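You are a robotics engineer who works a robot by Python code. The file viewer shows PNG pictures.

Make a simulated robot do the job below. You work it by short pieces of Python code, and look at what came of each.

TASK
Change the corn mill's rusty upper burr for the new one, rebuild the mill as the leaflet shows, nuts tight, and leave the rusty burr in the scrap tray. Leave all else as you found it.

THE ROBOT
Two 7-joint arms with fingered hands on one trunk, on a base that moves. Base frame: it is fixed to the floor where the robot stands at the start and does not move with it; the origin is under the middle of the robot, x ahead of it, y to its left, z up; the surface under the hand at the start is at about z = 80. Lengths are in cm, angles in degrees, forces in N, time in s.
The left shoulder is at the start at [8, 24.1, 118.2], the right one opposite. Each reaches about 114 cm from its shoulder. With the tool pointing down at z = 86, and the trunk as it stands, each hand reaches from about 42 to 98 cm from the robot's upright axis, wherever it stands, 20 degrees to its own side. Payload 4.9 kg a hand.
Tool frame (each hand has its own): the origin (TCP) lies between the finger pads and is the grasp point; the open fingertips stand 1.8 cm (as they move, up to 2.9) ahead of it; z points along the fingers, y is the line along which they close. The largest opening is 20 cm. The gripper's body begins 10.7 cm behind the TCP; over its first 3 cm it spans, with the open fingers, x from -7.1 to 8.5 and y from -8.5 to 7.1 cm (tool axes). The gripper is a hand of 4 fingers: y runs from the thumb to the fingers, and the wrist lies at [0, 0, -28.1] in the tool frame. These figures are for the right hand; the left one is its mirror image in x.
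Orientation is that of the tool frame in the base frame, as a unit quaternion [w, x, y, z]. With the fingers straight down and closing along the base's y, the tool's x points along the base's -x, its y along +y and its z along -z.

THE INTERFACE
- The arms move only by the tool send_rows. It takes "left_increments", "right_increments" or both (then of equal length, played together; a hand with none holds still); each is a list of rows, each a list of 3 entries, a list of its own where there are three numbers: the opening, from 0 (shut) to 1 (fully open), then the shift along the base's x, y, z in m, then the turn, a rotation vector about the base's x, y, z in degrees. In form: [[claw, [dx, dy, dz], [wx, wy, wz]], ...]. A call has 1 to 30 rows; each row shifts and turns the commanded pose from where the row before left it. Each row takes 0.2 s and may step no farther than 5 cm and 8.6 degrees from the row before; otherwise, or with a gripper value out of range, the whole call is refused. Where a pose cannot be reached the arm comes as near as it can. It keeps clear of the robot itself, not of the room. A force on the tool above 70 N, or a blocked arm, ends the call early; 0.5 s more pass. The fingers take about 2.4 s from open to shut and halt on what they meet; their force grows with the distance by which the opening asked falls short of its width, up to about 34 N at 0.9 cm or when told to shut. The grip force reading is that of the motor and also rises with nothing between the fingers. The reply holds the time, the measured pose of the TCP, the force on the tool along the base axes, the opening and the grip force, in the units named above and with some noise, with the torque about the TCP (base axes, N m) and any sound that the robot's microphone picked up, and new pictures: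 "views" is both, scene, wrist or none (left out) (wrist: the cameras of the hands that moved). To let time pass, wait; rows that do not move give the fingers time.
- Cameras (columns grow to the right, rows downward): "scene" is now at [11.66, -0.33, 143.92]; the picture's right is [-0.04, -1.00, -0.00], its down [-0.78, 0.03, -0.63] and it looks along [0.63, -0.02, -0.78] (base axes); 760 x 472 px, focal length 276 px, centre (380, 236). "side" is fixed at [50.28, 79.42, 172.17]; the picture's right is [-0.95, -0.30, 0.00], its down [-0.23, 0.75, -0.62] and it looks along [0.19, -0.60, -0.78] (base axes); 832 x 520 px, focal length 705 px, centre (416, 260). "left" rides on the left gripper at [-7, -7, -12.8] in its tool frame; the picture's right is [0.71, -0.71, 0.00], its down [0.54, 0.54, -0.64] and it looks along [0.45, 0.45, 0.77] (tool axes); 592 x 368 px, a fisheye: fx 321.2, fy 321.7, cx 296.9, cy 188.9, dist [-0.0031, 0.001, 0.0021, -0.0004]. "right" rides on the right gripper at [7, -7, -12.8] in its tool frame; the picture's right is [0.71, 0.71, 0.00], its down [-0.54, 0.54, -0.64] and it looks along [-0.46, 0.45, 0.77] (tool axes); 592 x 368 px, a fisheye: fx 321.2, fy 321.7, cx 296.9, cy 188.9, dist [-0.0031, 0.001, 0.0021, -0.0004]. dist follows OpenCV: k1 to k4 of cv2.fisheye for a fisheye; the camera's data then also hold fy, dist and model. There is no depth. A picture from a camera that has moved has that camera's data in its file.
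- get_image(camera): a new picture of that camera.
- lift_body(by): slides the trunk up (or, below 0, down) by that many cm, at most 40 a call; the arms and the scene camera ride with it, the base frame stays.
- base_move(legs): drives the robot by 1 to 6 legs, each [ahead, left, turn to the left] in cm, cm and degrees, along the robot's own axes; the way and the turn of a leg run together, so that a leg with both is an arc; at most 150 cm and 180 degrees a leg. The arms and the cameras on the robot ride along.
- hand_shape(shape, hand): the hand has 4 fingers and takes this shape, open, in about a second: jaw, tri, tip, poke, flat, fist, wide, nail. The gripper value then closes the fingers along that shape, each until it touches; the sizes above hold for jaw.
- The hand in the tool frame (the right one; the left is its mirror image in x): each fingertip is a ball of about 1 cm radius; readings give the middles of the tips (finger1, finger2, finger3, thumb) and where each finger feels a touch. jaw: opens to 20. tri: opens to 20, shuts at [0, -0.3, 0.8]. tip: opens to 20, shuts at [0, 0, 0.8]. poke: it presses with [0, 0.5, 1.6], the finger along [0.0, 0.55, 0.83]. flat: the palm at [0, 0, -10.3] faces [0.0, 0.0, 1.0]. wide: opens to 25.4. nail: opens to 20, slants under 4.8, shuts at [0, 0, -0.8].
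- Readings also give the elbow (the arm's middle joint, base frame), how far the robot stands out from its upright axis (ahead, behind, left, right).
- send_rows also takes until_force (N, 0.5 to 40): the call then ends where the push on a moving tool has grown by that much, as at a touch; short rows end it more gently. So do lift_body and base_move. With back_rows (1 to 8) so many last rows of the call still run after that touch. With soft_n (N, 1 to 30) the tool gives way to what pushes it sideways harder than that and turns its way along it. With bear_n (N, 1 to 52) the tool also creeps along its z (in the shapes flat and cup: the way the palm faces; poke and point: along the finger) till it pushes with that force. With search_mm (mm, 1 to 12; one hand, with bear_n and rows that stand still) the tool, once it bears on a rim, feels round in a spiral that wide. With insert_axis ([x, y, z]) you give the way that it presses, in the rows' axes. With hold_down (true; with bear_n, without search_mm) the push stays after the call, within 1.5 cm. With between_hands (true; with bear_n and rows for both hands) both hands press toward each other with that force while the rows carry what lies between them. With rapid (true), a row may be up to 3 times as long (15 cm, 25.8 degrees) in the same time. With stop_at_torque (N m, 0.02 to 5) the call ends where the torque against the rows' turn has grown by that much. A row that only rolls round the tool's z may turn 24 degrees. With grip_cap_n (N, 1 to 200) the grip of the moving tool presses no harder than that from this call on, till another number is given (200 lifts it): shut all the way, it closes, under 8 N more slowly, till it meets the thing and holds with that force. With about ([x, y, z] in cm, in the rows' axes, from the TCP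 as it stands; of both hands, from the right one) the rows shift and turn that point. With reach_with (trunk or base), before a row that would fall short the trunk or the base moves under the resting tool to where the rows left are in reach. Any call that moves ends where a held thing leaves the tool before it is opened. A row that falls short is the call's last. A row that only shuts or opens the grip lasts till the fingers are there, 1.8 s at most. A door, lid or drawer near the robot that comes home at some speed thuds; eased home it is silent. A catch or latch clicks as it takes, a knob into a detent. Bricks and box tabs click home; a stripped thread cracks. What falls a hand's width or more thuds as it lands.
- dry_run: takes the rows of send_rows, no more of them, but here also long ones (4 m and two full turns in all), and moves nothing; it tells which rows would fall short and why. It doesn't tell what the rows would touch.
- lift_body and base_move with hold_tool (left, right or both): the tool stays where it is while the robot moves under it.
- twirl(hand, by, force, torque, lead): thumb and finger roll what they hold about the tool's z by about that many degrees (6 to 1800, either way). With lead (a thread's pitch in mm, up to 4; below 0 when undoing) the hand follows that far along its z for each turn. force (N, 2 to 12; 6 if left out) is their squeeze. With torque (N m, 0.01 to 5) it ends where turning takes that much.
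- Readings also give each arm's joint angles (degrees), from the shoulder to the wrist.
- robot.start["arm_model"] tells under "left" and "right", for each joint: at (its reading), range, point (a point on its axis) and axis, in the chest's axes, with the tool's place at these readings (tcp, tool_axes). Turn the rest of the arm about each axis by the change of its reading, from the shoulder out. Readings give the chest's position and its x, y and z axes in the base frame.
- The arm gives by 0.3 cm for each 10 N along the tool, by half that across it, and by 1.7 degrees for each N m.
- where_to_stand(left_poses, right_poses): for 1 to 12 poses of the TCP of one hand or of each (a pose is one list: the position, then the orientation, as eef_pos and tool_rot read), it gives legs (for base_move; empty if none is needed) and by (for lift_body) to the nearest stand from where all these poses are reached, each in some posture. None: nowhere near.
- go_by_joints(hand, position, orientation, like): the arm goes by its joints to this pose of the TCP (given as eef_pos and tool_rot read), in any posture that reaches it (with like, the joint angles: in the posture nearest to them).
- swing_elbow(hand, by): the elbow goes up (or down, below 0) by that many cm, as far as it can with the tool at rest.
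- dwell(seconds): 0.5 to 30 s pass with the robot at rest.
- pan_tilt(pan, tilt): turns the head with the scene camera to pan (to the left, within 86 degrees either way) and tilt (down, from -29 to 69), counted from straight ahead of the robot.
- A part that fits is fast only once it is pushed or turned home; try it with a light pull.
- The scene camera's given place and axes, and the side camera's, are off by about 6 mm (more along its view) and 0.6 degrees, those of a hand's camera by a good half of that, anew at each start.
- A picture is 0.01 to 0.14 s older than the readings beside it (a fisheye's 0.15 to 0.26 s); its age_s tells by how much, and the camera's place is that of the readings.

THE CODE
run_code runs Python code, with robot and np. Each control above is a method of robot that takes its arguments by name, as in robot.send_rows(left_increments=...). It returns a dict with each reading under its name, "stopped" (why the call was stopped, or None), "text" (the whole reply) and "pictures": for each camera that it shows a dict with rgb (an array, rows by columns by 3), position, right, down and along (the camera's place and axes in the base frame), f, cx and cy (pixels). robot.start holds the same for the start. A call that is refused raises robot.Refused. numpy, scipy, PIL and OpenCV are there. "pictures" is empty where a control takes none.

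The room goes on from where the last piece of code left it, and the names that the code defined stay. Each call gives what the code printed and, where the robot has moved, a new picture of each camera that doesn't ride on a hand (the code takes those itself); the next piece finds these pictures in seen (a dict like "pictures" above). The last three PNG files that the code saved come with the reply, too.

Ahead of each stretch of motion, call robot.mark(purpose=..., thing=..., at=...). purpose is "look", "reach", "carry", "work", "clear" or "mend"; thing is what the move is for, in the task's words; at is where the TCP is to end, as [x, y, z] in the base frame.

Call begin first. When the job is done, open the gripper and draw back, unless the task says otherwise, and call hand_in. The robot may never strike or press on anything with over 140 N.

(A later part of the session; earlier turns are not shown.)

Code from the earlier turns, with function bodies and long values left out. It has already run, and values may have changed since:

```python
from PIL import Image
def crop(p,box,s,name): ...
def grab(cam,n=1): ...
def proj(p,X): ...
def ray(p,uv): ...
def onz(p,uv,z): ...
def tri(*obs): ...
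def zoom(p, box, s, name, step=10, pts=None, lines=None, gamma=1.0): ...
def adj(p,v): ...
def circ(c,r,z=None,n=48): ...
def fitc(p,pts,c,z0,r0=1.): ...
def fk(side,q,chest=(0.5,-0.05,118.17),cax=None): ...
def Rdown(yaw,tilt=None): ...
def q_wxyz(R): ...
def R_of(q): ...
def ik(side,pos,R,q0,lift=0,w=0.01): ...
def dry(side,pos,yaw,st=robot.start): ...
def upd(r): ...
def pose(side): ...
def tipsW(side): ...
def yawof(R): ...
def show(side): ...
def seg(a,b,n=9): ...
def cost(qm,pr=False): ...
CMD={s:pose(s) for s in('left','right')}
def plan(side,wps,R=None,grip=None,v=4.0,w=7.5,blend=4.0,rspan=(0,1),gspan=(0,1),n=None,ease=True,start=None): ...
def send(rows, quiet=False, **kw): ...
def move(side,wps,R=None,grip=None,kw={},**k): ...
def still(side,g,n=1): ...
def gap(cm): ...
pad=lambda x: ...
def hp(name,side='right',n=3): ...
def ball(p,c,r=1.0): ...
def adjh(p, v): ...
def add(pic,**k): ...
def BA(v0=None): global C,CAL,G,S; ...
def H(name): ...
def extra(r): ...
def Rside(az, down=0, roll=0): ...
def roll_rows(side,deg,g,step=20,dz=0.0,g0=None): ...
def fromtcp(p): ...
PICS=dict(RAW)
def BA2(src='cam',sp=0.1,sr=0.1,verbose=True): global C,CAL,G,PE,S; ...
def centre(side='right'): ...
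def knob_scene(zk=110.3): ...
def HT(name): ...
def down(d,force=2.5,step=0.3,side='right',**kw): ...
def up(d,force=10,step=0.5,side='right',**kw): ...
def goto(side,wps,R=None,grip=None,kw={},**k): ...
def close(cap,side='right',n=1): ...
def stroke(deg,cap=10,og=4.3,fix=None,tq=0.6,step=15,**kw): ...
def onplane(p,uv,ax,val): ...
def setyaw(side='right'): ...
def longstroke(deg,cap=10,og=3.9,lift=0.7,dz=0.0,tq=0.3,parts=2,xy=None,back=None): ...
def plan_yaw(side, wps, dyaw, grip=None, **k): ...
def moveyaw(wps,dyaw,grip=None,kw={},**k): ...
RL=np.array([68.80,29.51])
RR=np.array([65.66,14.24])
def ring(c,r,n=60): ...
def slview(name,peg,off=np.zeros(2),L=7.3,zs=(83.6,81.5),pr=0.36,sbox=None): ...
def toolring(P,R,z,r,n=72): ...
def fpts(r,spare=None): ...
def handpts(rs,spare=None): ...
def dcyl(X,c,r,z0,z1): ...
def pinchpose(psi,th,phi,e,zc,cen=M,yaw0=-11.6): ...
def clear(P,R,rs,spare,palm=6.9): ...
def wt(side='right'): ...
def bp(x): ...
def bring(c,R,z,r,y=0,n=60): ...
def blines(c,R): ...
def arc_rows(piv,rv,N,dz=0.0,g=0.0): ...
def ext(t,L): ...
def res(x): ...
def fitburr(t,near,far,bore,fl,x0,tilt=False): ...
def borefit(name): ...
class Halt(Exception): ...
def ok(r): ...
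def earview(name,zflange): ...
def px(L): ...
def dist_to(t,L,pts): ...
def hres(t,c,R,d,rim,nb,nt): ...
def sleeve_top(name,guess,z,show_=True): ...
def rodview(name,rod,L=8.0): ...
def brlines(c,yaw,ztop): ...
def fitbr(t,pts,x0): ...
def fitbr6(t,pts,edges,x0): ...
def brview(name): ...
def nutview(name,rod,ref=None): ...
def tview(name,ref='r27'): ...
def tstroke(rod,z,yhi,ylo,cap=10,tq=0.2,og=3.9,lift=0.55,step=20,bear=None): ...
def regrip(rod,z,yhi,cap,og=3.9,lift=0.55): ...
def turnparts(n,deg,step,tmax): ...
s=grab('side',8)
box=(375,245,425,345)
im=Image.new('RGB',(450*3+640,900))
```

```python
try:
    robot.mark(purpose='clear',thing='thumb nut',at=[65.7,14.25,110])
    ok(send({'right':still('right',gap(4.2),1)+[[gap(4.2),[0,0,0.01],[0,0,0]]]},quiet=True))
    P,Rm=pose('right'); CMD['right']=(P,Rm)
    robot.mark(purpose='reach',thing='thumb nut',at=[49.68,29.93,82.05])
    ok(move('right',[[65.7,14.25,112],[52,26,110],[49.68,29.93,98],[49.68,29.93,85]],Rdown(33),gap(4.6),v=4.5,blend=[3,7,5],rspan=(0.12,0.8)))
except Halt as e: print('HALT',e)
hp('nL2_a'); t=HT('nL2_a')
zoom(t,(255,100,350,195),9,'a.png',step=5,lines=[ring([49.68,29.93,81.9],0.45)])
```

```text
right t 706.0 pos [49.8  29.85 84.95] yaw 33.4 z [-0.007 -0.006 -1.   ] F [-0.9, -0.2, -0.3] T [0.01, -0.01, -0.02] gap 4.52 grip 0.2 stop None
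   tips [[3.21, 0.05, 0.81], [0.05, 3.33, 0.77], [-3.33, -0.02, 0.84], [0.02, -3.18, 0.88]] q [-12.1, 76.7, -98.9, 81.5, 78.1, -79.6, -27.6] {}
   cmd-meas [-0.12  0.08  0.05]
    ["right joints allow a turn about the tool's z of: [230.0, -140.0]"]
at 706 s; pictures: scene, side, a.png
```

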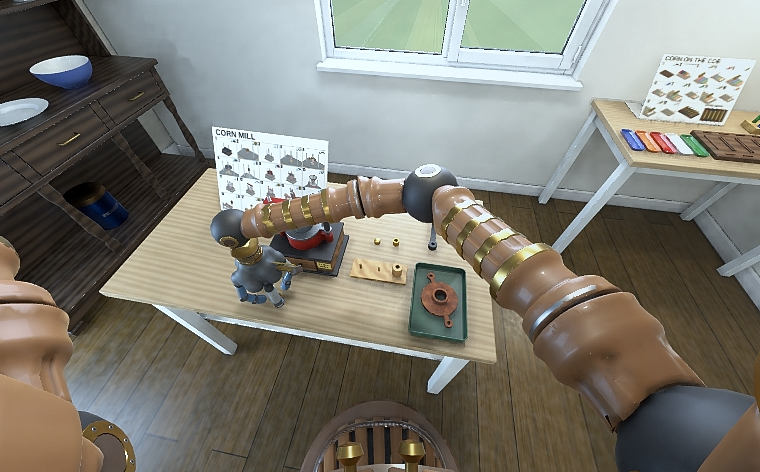

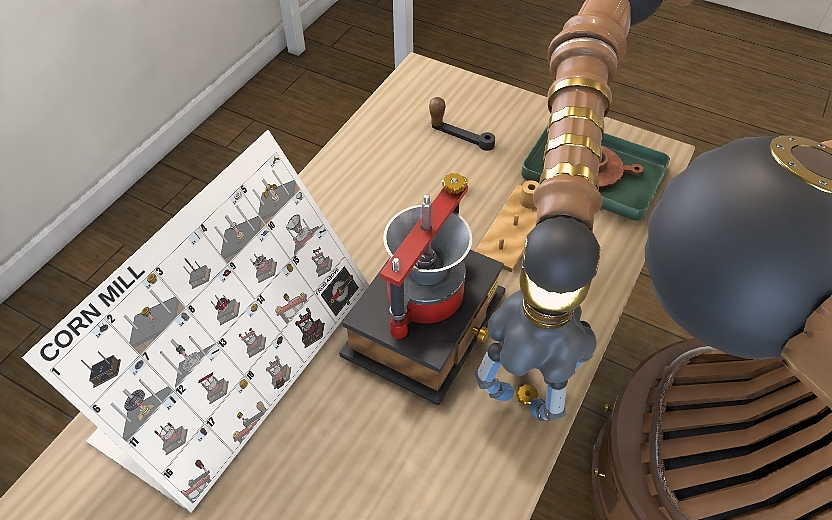

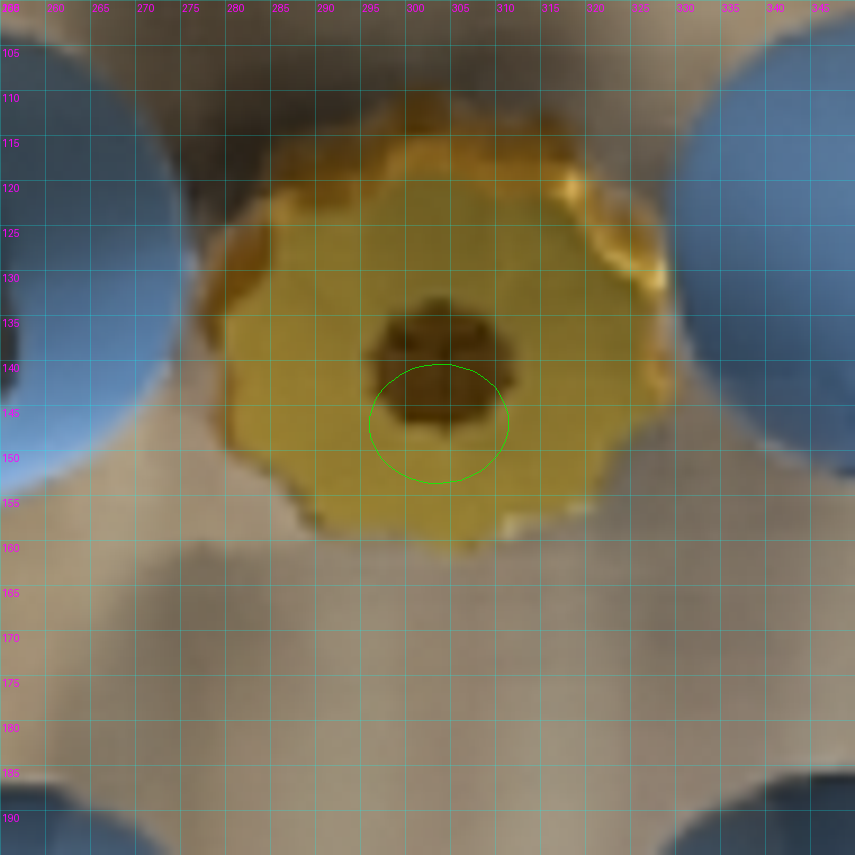

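```python
q=onz(t,(303.8,140.7),81.7); print(q)
try:
    ok(move('right',[[q[0]-0.05,q[1]+0.03,82.12]],Rdown(33),gap(4.6),kw=dict(until_force=8,quiet=True),v=1.5))
    ok(close(10,n=3)); centre()
except Halt as e: print('HALT',e)
hp('nL2_b'); t=HT('nL2_b')
zoom(t,(255,130,350,225),9,'a.png',step=5)
```

```text
[49.61323271 29.61694765 81.7       ]
right t 709.2 pos [49.74 29.56 82.07] yaw 33.4 z [-0.007 -0.004 -1.   ] F [-0.2, 0.6, 0.7] T [0.0, -0.02, -0.02] gap 2.5 grip 10.2 stop None
   tips [[2.17, 0.02, 0.73], [0.01, 2.2, 0.75], [-2.29, 0.06, 0.82], [-0.03, -2.15, 0.77]] q [-12.2, 74.5, -99.8, 80.1, 76.2, -78.0, -28.2] {'right_touch': [[1.39, -0.07, 0.81], [-0.19, 1.48, 0.79], [-1.64, -0.02, 0.8], [0.0, -1.5, 0.78]]}
   cmd-meas [-0.18  0.09  0.05]
    ["right joints allow a turn about the tool's z of: [230.0, -140.0]"]
   centre tool [-0.06  0.03] r 2.2 world [49.77 29.61 81.3 ]
at 709 s; pictures: scene, side, a.png
```

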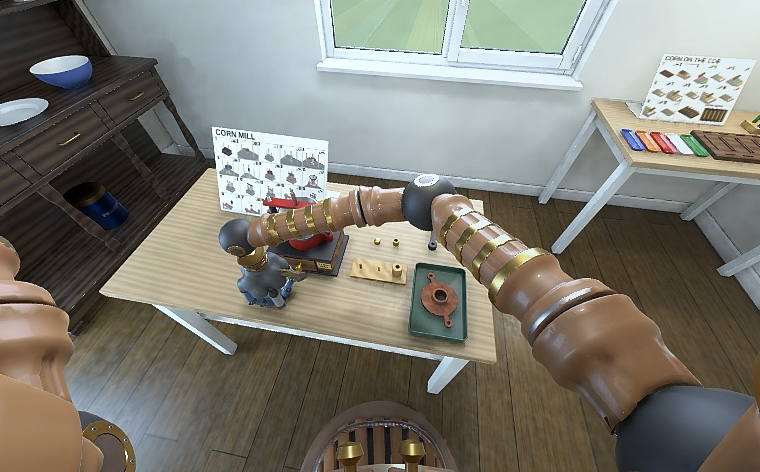

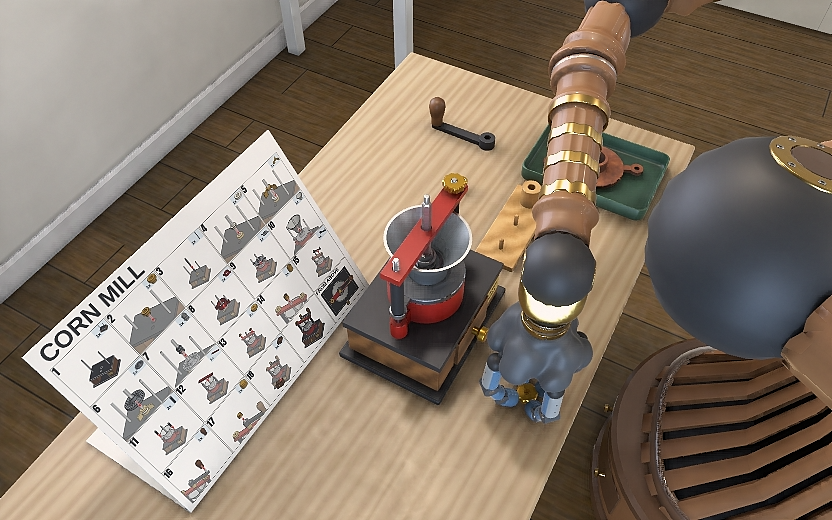

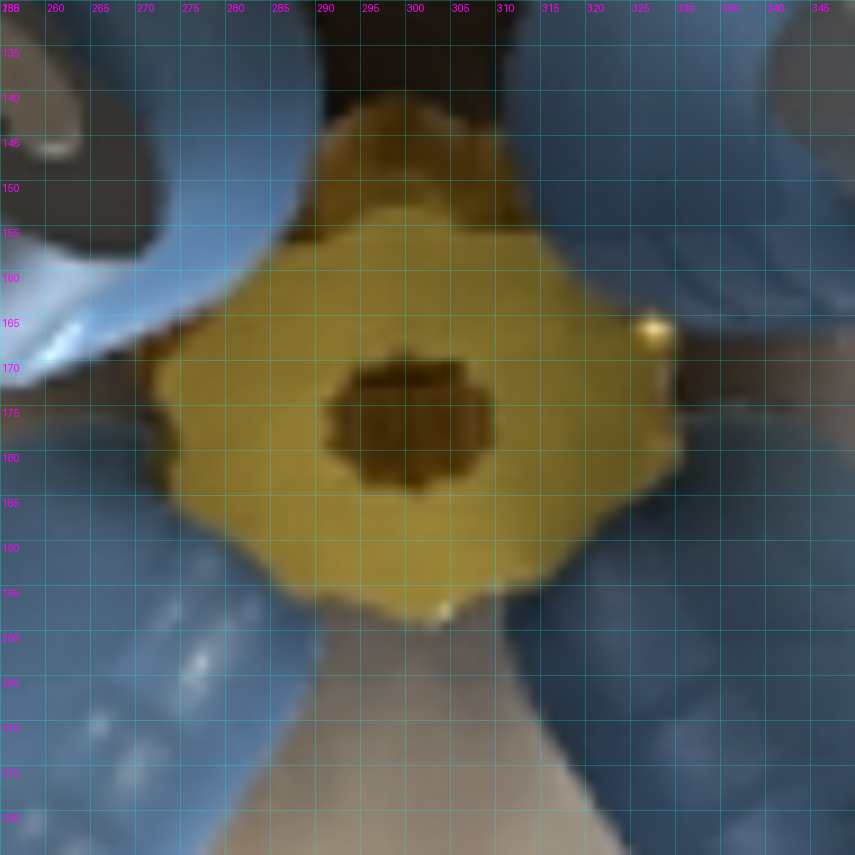

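```python
P,Rm=pose('right'); CMD['right']=(P+np.array([-0.03,0,0]),Rm)
robot.mark(purpose='carry',thing='thumb nut',at=[68.85,29.5,105.3])
try:
    ok(move('right',[[49.7,29.56,96],[58,30,110],[68.85,29.5,110],[68.85,29.5,107.3]],Rdown(137),0.0,v=4.0,blend=[7,5,1.5],rspan=(0.1,0.85)))
except Halt as e: print('HALT',e)
nutview('nL2_c',RL,'r45')
```

```text
right t 713.9 pos [ 68.89  29.69 107.36] yaw 136.8 z [-0.007 -0.002 -1.   ] F [-0.4, 0.2, -0.8] T [0.0, -0.02, -0.02] gap 2.5 grip 10.3 stop None
   tips [[2.17, 0.02, 0.73], [0.02, 2.13, 0.86], [-2.29, 0.06, 0.82], [-0.03, -2.15, 0.77]] q [-15.8, 91.2, -88.0, 53.3, 90.0, -92.2, -157.7] {'right_touch': [[1.35, -0.07, 0.79], [-0.24, 1.48, 0.89], [-1.55, 0.02, 0.85], [-0.01, -1.4, 0.8]]}
   cmd-meas [-0.04 -0.19 -0.06]
    ["right joints allow a turn about the tool's z of: [330.0, -10.0]"]
   centre tool [-0.06 -0.01] r 2.19 world [ 68.85  29.74 106.57]
rod top/foot/nut-on-axis hand [[304.8, 149.3], [304.1, 135.1], [306.2, 178.0]]
at 714 s; pictures: scene, side, a.png
```

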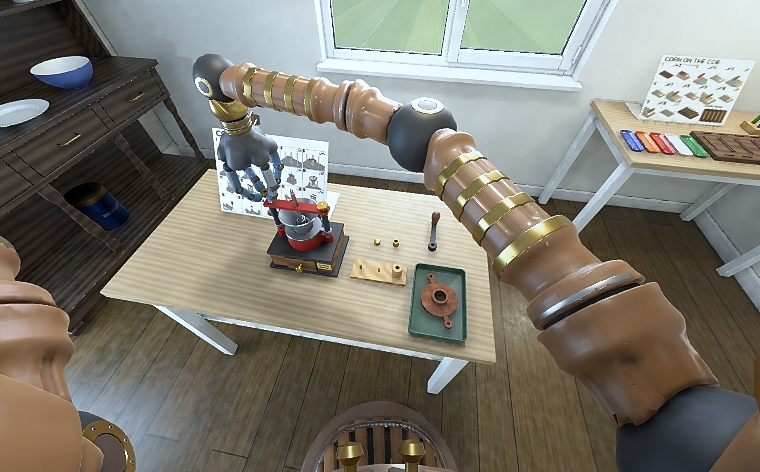

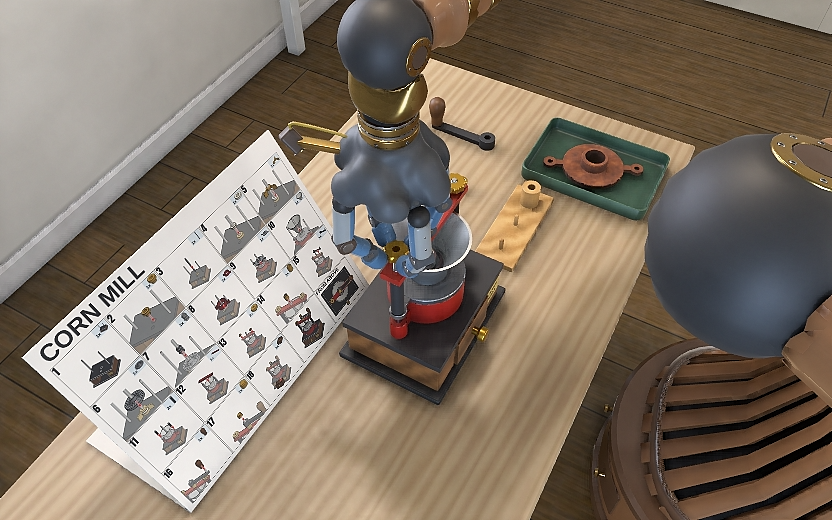

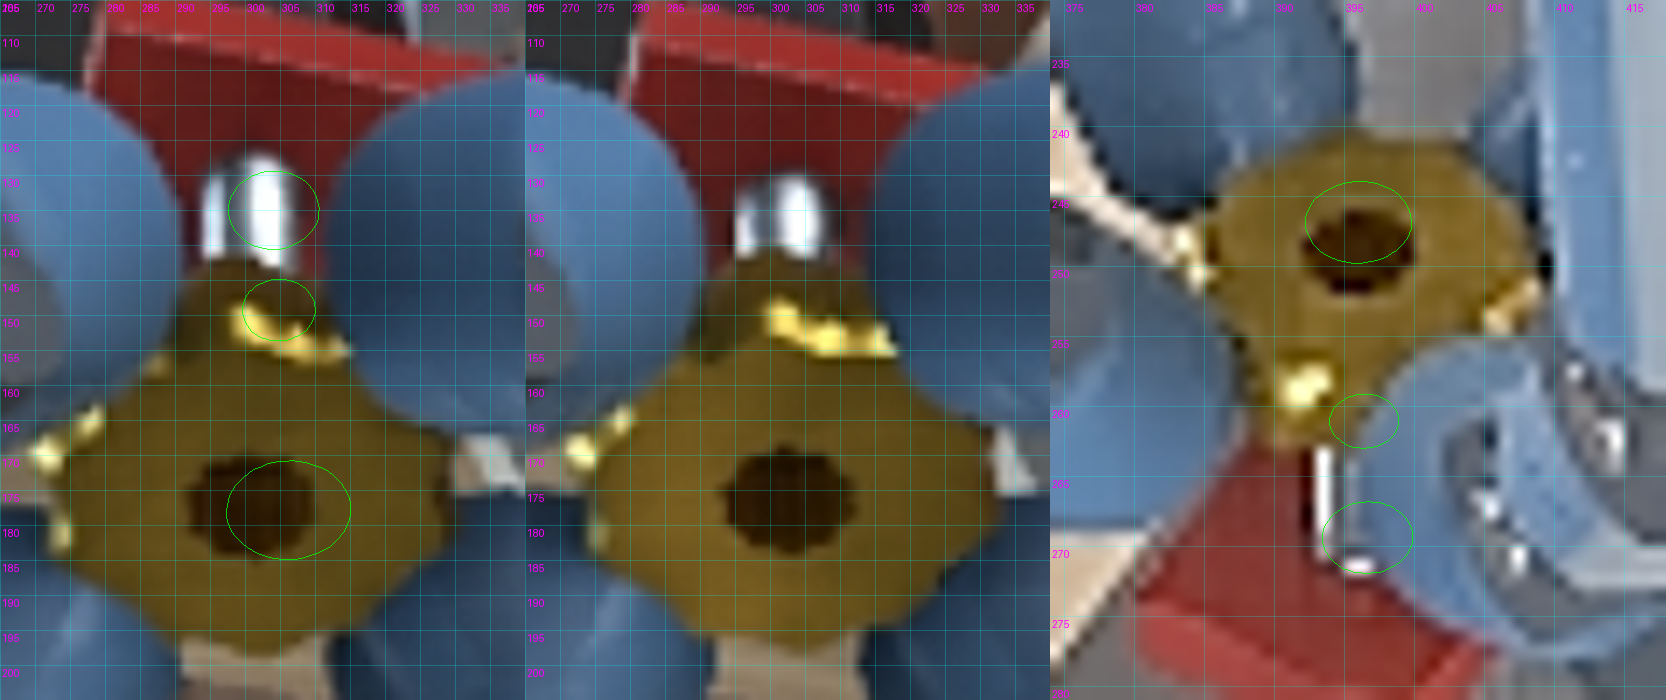

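```python
try:
    ok(send({'right':[[0.0,[0.0010,-0.0011,-0.004],[0,0,0]]]},quiet=True))
    r=down(2.0,force=2.5,step=0.25)
except Halt as e: print('HALT',e)
nutview('nL2_d',RL,'r44')
```

```text
right t 716.4 pos [ 68.94  29.59 105.8 ] yaw 136.8 z [-0.007 -0.002 -1.   ] F [-1.0, -1.7, -1.7] T [-0.05, 0.02, 0.01] gap 2.41 grip 8.8 stop stopped in row 7 (right hand): the force on the tool changed by as much as was asked; the commanded pose now lies on the row's line, as far along as the tool got
   tips [[2.16, 0.06, 0.89], [-0.06, 2.32, 0.94], [-2.29, 0.06, 0.82], [-0.03, -2.15, 0.77]] q [-15.9, 89.9, -88.1, 53.0, 89.0, -91.4, -157.9] {'right_touch': [[1.37, -0.1, 0.93], [-0.23, 1.64, 0.96], [-1.61, 0.09, 0.76], [0.01, -1.52, 0.77]]}
   cmd-meas [0. 0. 0.]
    ["right joints allow a turn about the tool's z of: [330.0, -10.0]", "stopped in row 7 (right hand): the force on the tool changed by as much as was asked; the commanded pose now lies on the row's line, as far along as the tool got"]
   centre tool [-0.06  0.08] r 2.23 world [ 68.83  29.57 104.95]
rod top/foot/nut-on-axis hand [[303.7, 165.7], [303.0, 149.2], [304.2, 178.7]]
at 716 s; pictures: scene, side, a.png
```

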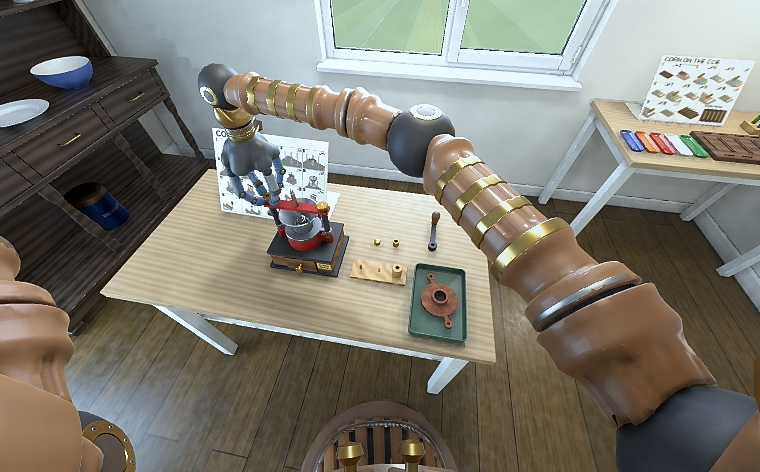

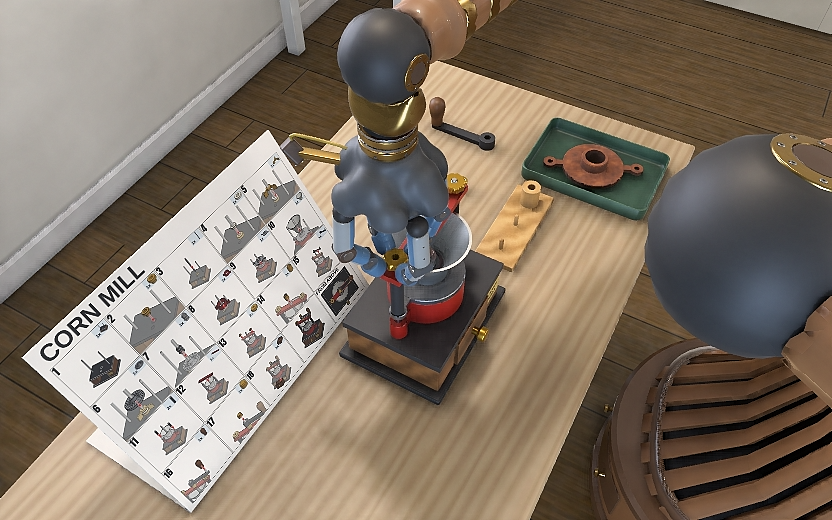

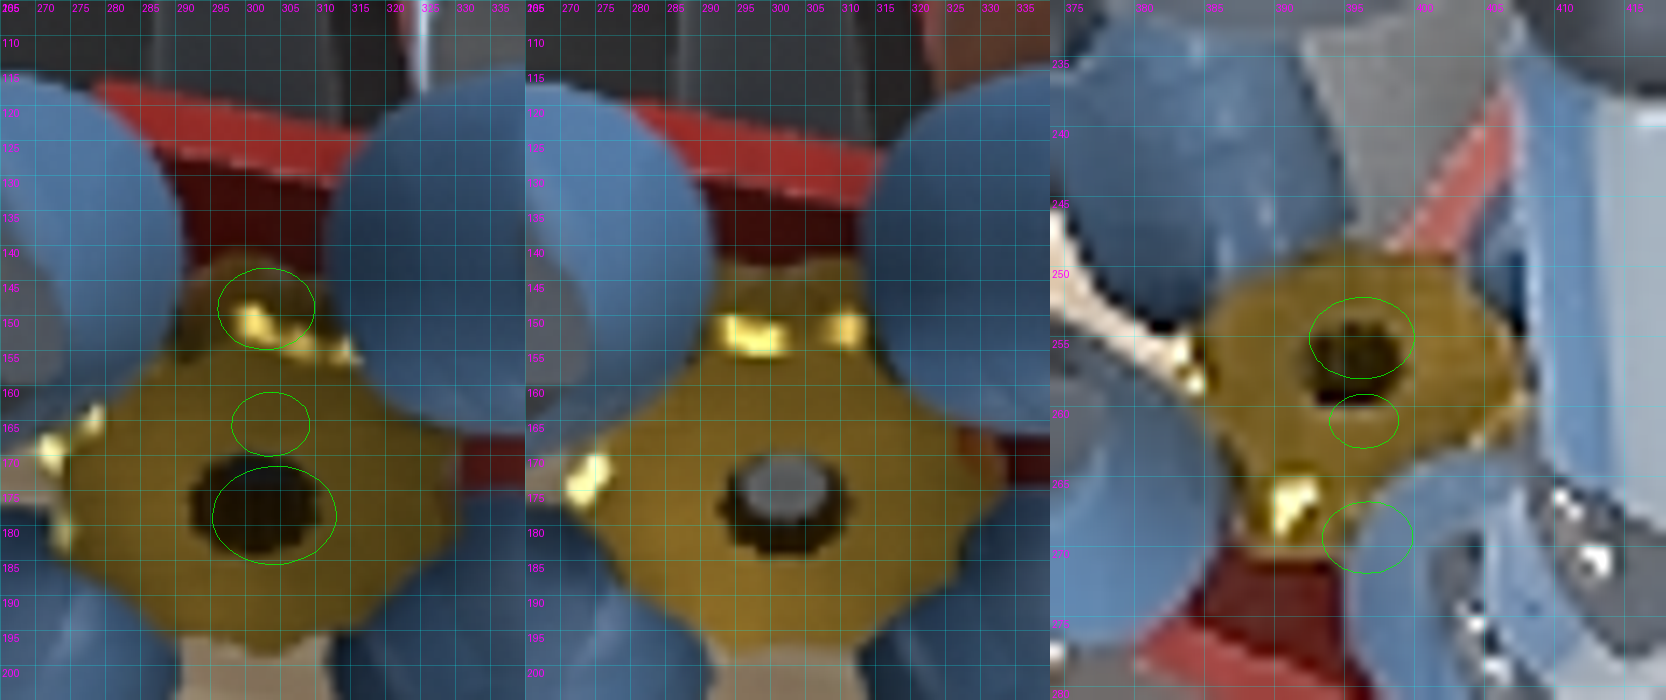

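```python
robot.mark(purpose='work',thing='thumb nut',at=[68.8,29.51,104.9])
Rm=pose('right')[1]
rv=np.degrees((Rdown(yawof(Rm))*Rm.inv()).as_rotvec()); print(rv)
rows=[[0.0,[-0.0004,-0.0005,0],[float(x) for x in rv]]]+still('right',0.0,3)+roll_rows('right',-311,0.0,step=20)
r=send({'right':rows},bear_n=3,stop_at_torque=0.3)
tview('nL2_e','r42')
```

```text
[ 0.08660033 -0.40391774 -0.00069718]
right t 722.1 pos [ 68.99  29.41 105.15] yaw -174.3 z [-0.004  0.006 -1.   ] F [2.3, 2.6, 2.1] T [0.0, -0.01, 0.02] gap 2.43 grip 9.8 stop None
   tips [[2.09, -0.16, 0.8], [-0.11, 2.28, 0.9], [-2.29, 0.06, 0.82], [-0.03, -2.15, 0.77]] q [-19.4, 76.1, -58.3, 54.0, 59.3, -105.2, 149.4] {'right_touch': [[1.42, -0.05, 0.81], [-0.22, 1.51, 0.88], [-1.58, -0.06, 0.73], [-0.05, -1.52, 0.73]]}
   cmd-meas [0. 0. 0.]
    ["right joints allow a turn about the tool's z of: [30.0, -320.0]"]
   centre tool [-0.09  0.07] r 2.21 world [ 68.9   29.34 104.33]
at 722 s; pictures: scene, side, a.png
```

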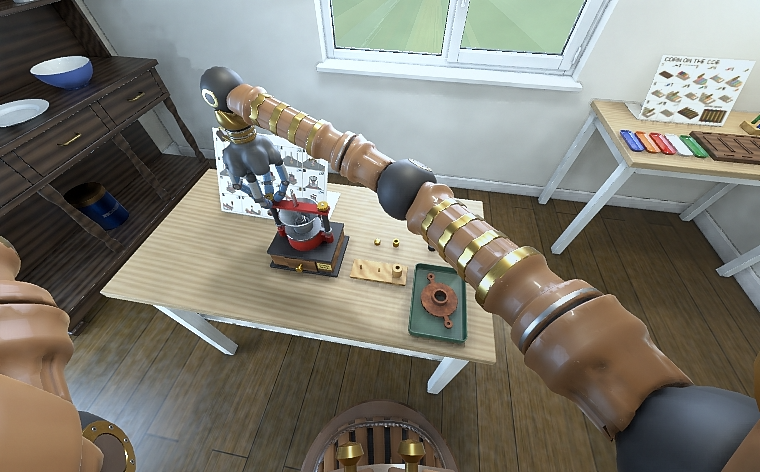

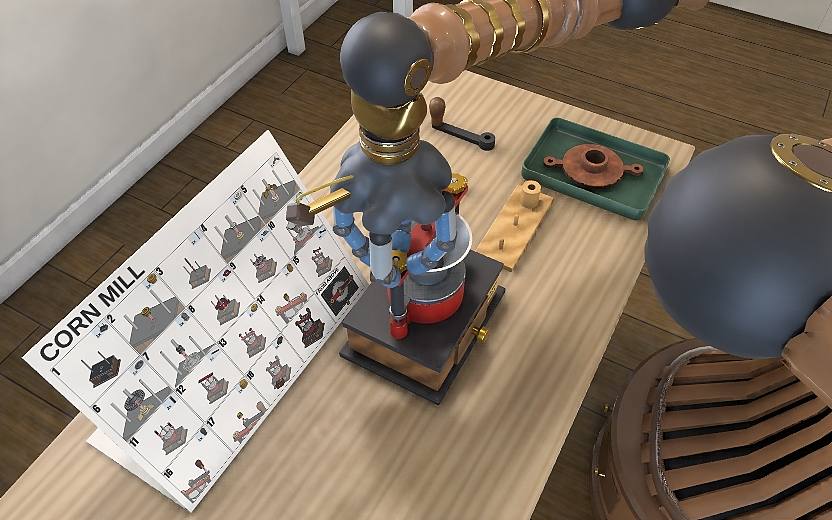

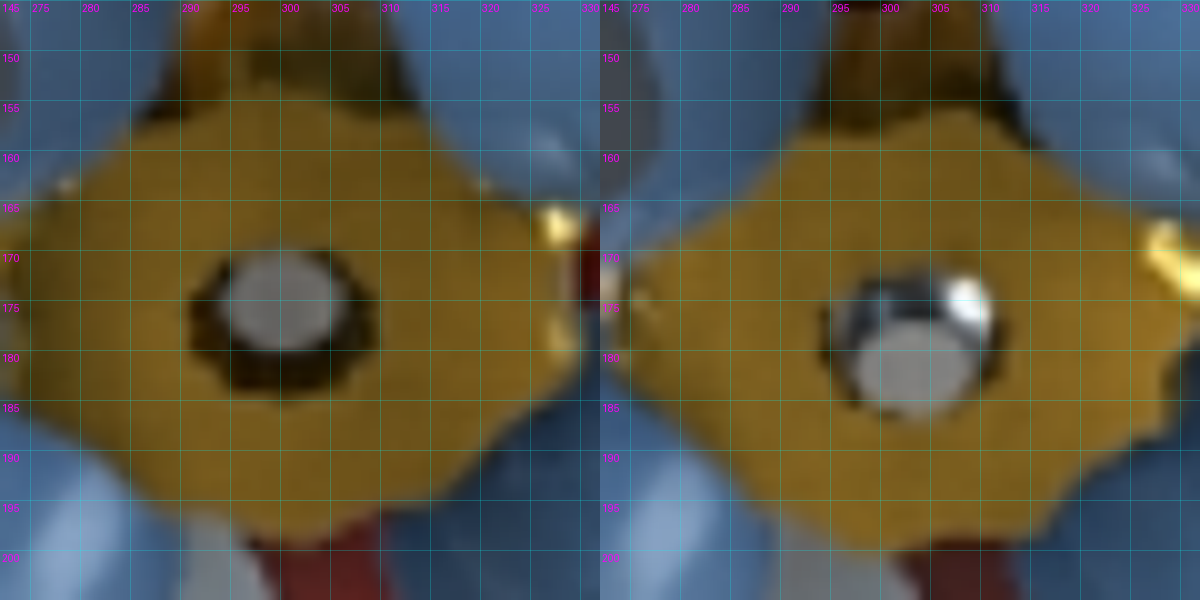

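```python
RLg=np.array([68.87,29.53])
try:
    for z in (105.15,105.05,104.97):
        ok(tstroke(RLg,z,137,-174,cap=10,tq=0.15))
except Halt as e: print('HALT',e)
tview('nL2_f','r42')
```

```text
regrip [ 69.03  29.44 105.09] F [-0.1, -0.1, 0.4] T [0.01, -0.01, -0.04] grip 10.3
   centre tool [ 0.03 -0.01] r 2.24 world [ 69.06  29.43 104.24]
right t 732.3 pos [ 69.06  29.4  105.07] yaw -174.3 z [-0.002 -0.    -1.   ] F [0.1, 2.5, 0.4] T [0.04, 0.03, 0.06] gap 2.59 grip 9.9 stop None
   tips [[2.22, -0.09, 0.79], [0.05, 2.06, 0.81], [-2.19, -0.03, 0.78], [-0.03, -2.28, 0.92]] q [-15.7, 85.8, -79.7, 54.4, 80.5, -95.6, 153.4] {'right_touch': [[1.47, 0.12, 0.83], [0.13, 1.39, 0.79], [-1.49, -0.21, 0.82], [-0.1, -1.57, 0.85]]}
   cmd-meas [-0.19  0.13  0.08]
    ["right joints allow a turn about the tool's z of: [20.0, -320.0]"]
regrip [ 68.8   29.57 105.02] F [-0.5, -0.3, 0.8] T [-0.02, 0.03, -0.02] grip 9.7
   centre tool [ 0.02 -0.03] r 2.22 world [ 68.84  29.57 104.22]
right t 742.5 pos [ 68.76  29.57 104.86] yaw -174.2 z [ 0.    -0.002 -1.   ] F [-0.3, -3.0, 0.3] T [-0.07, -0.02, 0.02] gap 2.49 grip 9.7 stop None
   tips [[2.29, 0.05, 0.84], [-0.01, 2.22, 0.98], [-2.22, 0.03, 0.79], [-0.02, -2.24, 0.76]] q [-16.1, 85.2, -80.0, 53.8, 80.0, -95.0, 153.3] {'right_touch': [[1.53, -0.07, 0.84], [-0.12, 1.49, 0.95], [-1.6, 0.15, 0.69], [0.09, -1.39, 0.73]]}
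   cmd-meas [ 0.11 -0.04  0.19]
    ["right joints allow a turn about the tool's z of: [20.0, -320.0]"]
regrip [ 68.97  29.52 104.7 ] F [-0.7, -0.4, 0.1] T [0.02, 0.02, 0.03] grip 10.1
   centre tool [-0.04 -0.05] r 2.19 world [ 68.98  29.58 103.89]
right t 752.3 pos [ 68.93  29.54 104.74] yaw -174.3 z [-0.004 -0.002 -1.   ] F [2.1, 0.8, 0.5] T [0.03, 0.01, 0.06] gap 2.71 grip 10.3 stop None
   tips [[2.08, 0.05, 0.76], [0.04, 2.22, 0.84], [-2.16, -0.03, 0.82], [0.04, -2.33, 0.84]] q [-16.1, 84.5, -79.1, 53.6, 79.2, -95.3, 152.9] {'right_touch': [[1.39, -0.03, 0.75], [0.02, 1.46, 0.81], [-1.54, -0.01, 0.79], [-0.02, -1.53, 0.81]]}
   cmd-meas [-0.06 -0.01  0.23]
    ["right joints allow a turn about the tool's z of: [20.0, -320.0]"]
   centre tool [-0.04 -0.06] r 2.2 world [ 68.89  29.59 103.93]
at 753 s; pictures: scene, side, a.png
```

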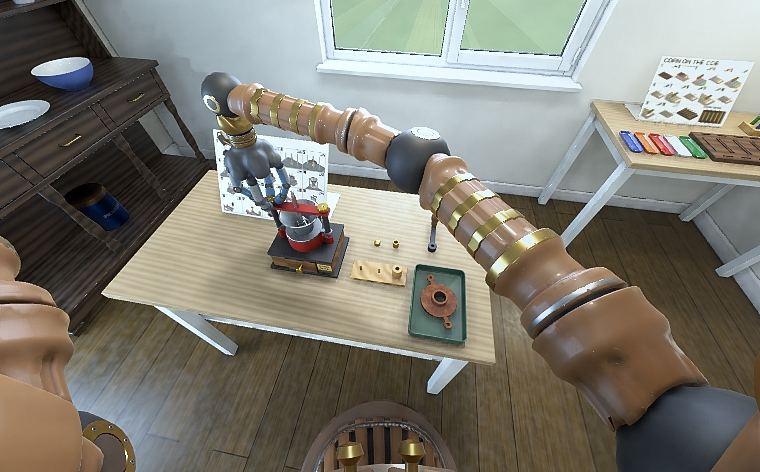

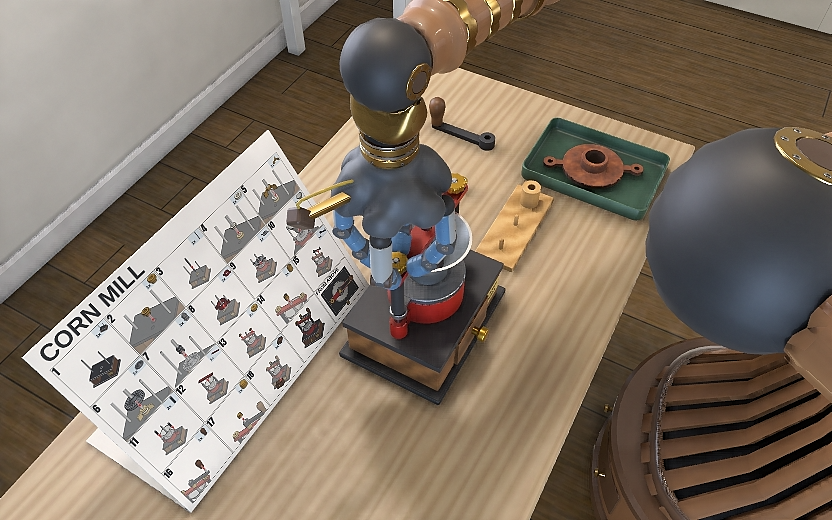

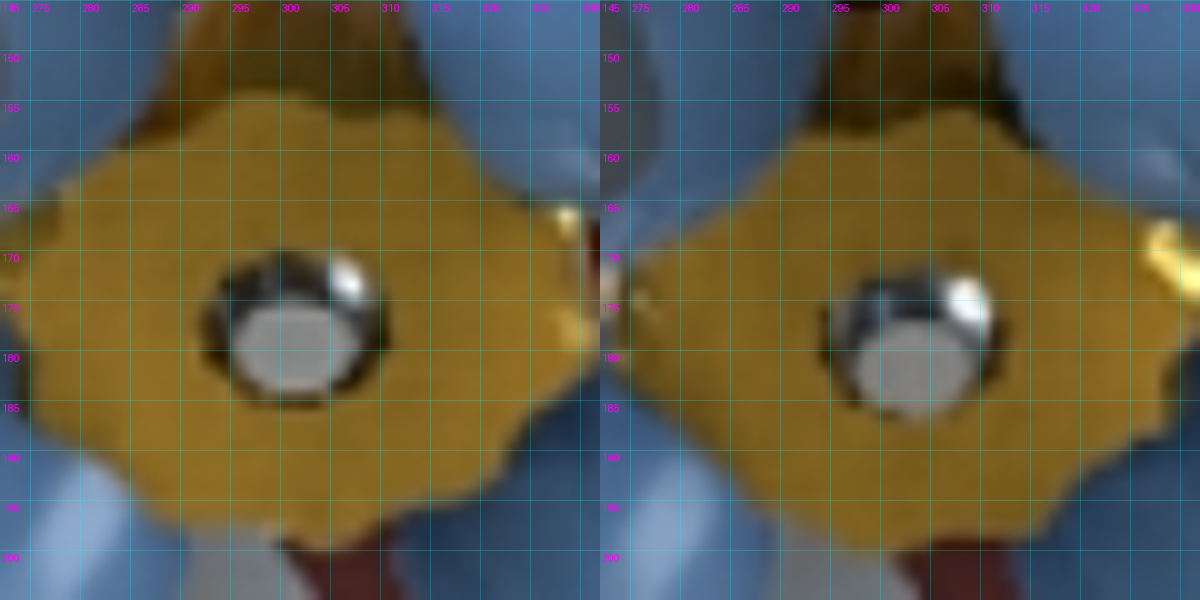

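```python
try:
    r=tstroke(RLg,105.0,137,-174,cap=22,tq=0.14,step=14)
except Halt as e: print('HALT',e)
tview('nL2_g','r42')
```

```text
regrip [ 68.89  29.49 104.82] F [0.0, 0.1, -0.2] T [0.03, 0.05, 0.05] grip 14.9
   centre tool [-0.13 -0.1 ] r 2.14 world [ 68.86  29.65 104.07]
right t 764.5 pos [ 69.09  29.5  104.61] yaw -156.6 z [-0.006  0.007 -1.   ] F [-0.1, 0.4, 0.4] T [0.01, 0.06, 0.2] gap 2.78 grip 22.1 stop stopped in row 23 (right hand): the torque grew by the amount asked; the commanded pose is now the measured one
   tips [[1.9, 0.46, 0.7], [0.21, 1.99, 0.7], [-2.12, 0.11, 0.82], [-0.02, -2.28, 0.71]] q [-15.7, 84.2, -78.8, 54.0, 79.1, -95.0, 135.3] {'right_touch': [[1.27, 0.37, 0.68], [0.27, 1.22, 0.6], [-1.55, -0.09, 0.77], [0.07, -1.59, 0.69]]}
   cmd-meas [0. 0. 0.]
    ["right joints allow a turn about the tool's z of: [40.0, -300.0]", 'stopped in row 23 (right hand): the torque grew by the amount asked; the commanded pose is now the measured one']
   centre tool [-0.07 -0.14] r 2.1 world [ 68.97  29.61 103.88]
at 764 s; pictures: scene, side, a.png
```

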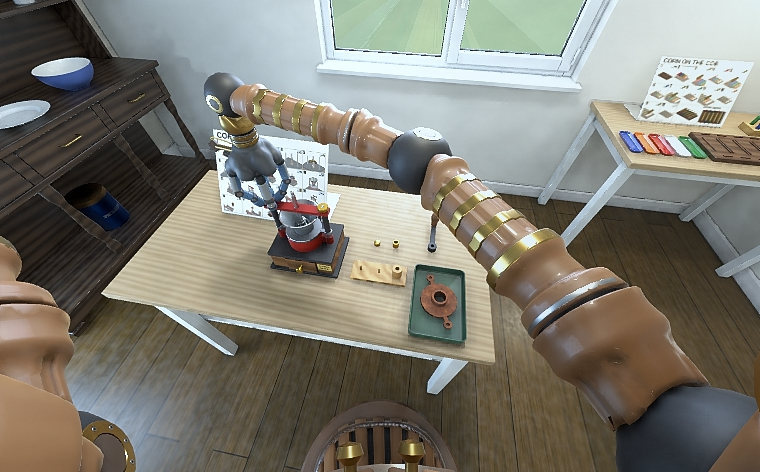

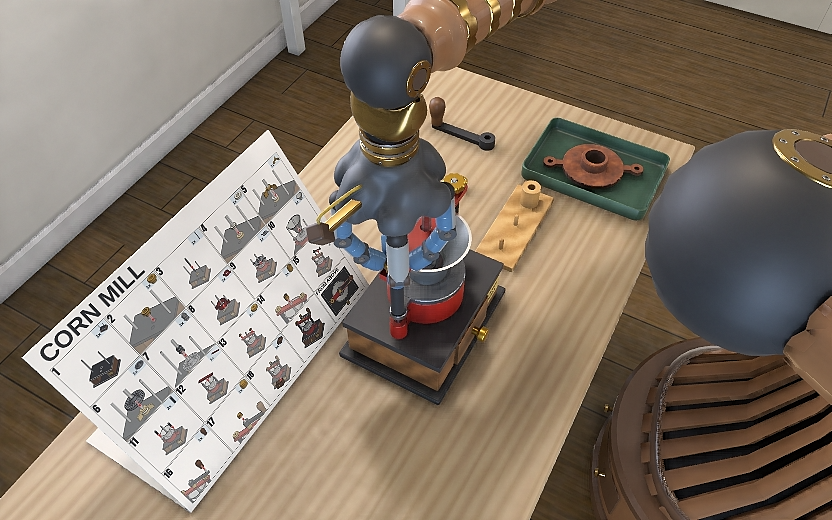

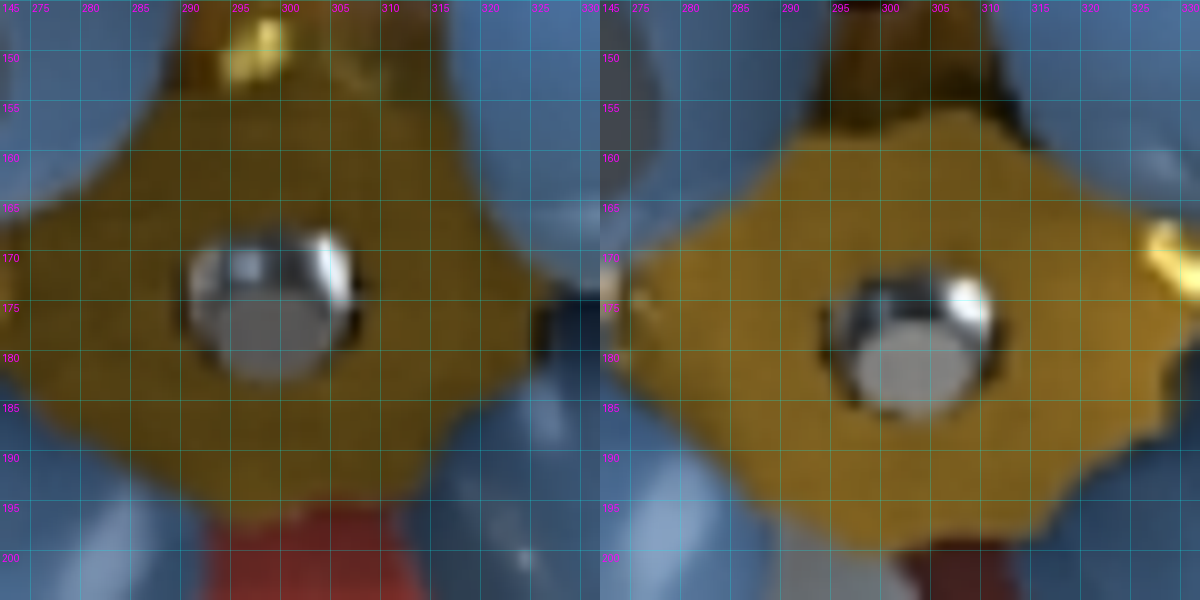

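```python
turnparts(3,-10,2.5,0.38)
tview('nL2_h','nL2_g'); show('right')
```

```text
0 yaw -166.3 z 104.77 T [0.09, -0.01, 0.31] F [2.3, -1.8, -0.2] grip 21.4 None None
1 yaw -176.1 z 104.8 T [0.0, 0.0, 0.4] F [-1.5, -4.2, 1.2] grip 22.0 None None
   centre tool [ 0.03 -0.14] r 2.13 world [ 68.99  29.55 104.08]
right t 766.8 pos [ 68.97  29.4  104.8 ] yaw -176.1 z [-0.004  0.008 -1.   ] F [-1.5, -4.2, 1.2] T [0.0, 0.0, 0.4] gap 2.74 grip 22.0 stop None
   tips [[2.13, 0.15, 0.79], [0.29, 1.98, 0.7], [-2.09, -0.09, 0.7], [-0.02, -2.28, 0.71]] q [-15.8, 83.4, -77.0, 54.4, 77.2, -96.0, 154.8] {'right_touch': [[1.37, -0.05, 0.8], [0.17, 1.26, 0.74], [-1.49, 0.02, 0.68], [0.12, -1.68, 0.71]]}
at 767 s; pictures: scene, side, a.png
```

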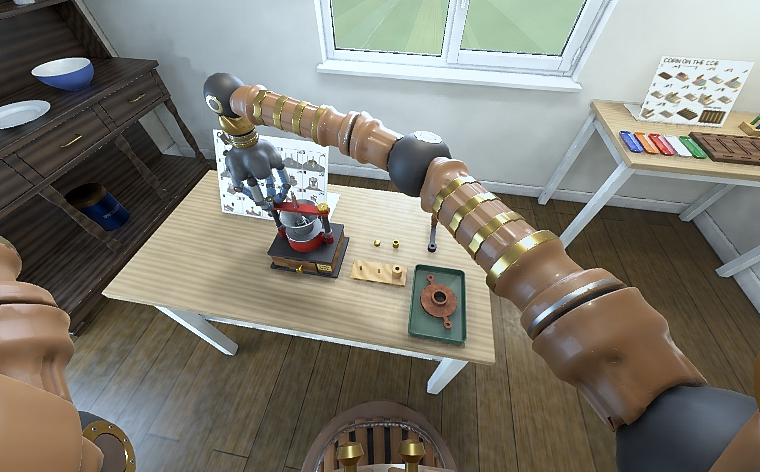

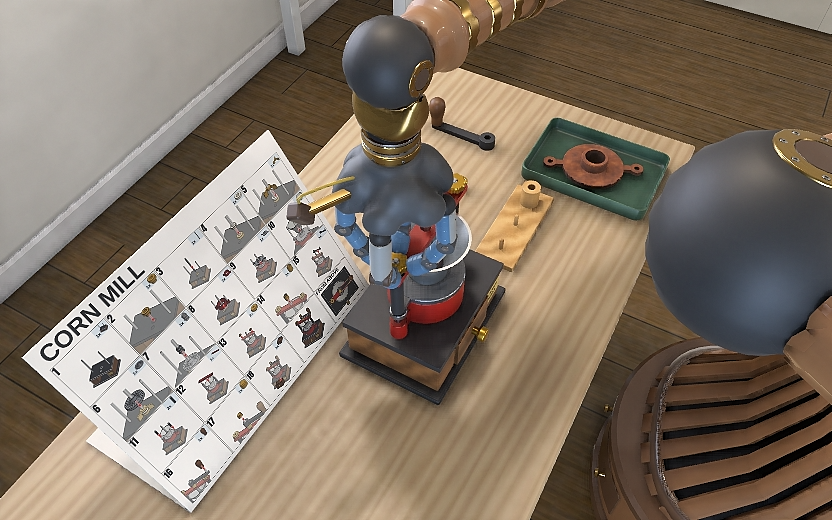

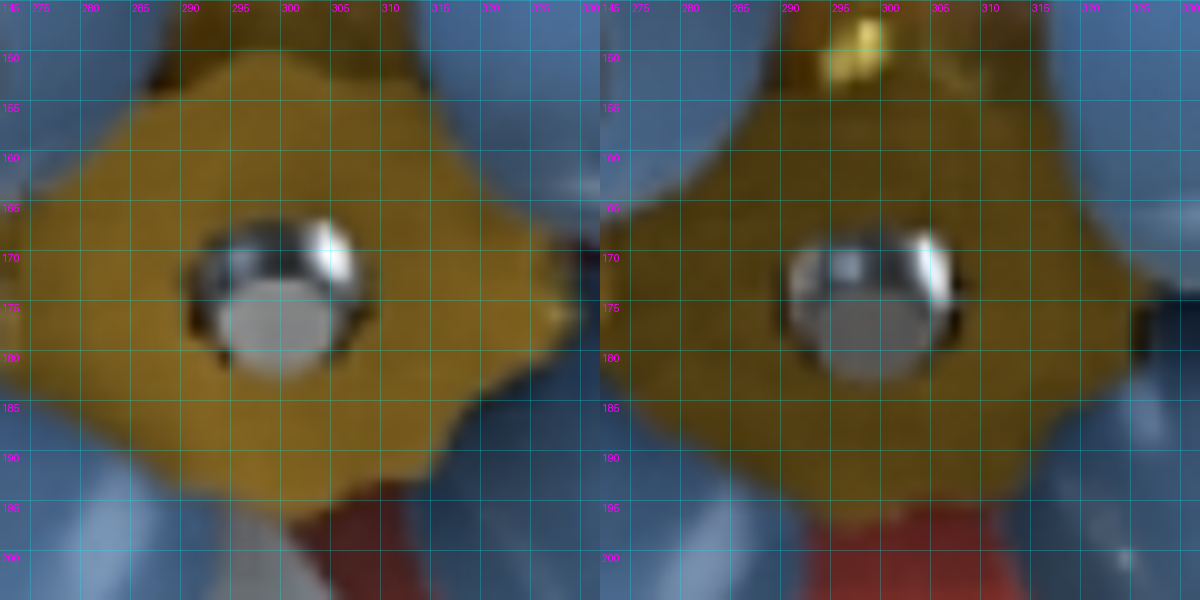

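```python
turnparts(1,-6,2,0.46)
s=grab('side',6)
try:
    robot.mark(purpose='clear',thing='thumb nut',at=[68.9,29.5,112])
    ok(send({'right':still('right',gap(4.2),1)+[[gap(4.2),[0,0,0.01],[0,0,0]]]},quiet=True))
    P,Rm=pose('right'); CMD['right']=(P,Rm); setyaw()
    rv=np.degrees((CMD['right'][1]*Rm.inv()).as_rotvec()); CMD['right']=(P,Rm)
    robot.mark(purpose='reach',thing='thumb nut',at=[65.68,14.26,104.9])
    y0=yawof(Rm); dy=(-57-y0)%360; print(y0,dy)
    ok(move('right',[[68.9,29.5,113.5],[65.68,14.26,113.5],[65.68,14.26,106.2]],Rdown(-57),gap(4.2),v=3.5,blend=3,rspan=(0.15,0.8)))
except Halt as e: print('HALT',e)
hp('nR3_a'); t=HT('nR3_a')
zoom(t,(255,115,350,210),9,'a.png',step=5,lines=[ring([RR[0],RR[1],104.7],0.45)])
```

```text
0 yaw 177.6 z 104.73 T [0.0, 0.01, 0.42] F [-0.4, -4.0, 1.3] grip 21.8 None None
177.02130244827566 125.97869755172434
right t 776.1 pos [ 65.91  14.41 106.05] yaw -57.2 z [-0.006 -0.003 -1.   ] F [0.0, -1.1, 0.1] T [-0.03, -0.04, -0.04] gap 4.14 grip 0.0 stop None
   tips [[2.99, 0.01, 0.79], [-0.04, 3.08, 0.81], [-3.1, -0.02, 0.82], [0.0, -2.97, 0.87]] q [6.4, 83.6, -80.9, 85.1, 82.9, -98.5, 44.8] {}
   cmd-meas [-0.23 -0.15  0.15]
    ["right joints allow a turn about the tool's z of: [130.0, -210.0]"]
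at 776 s; pictures: scene, side, a.png
```

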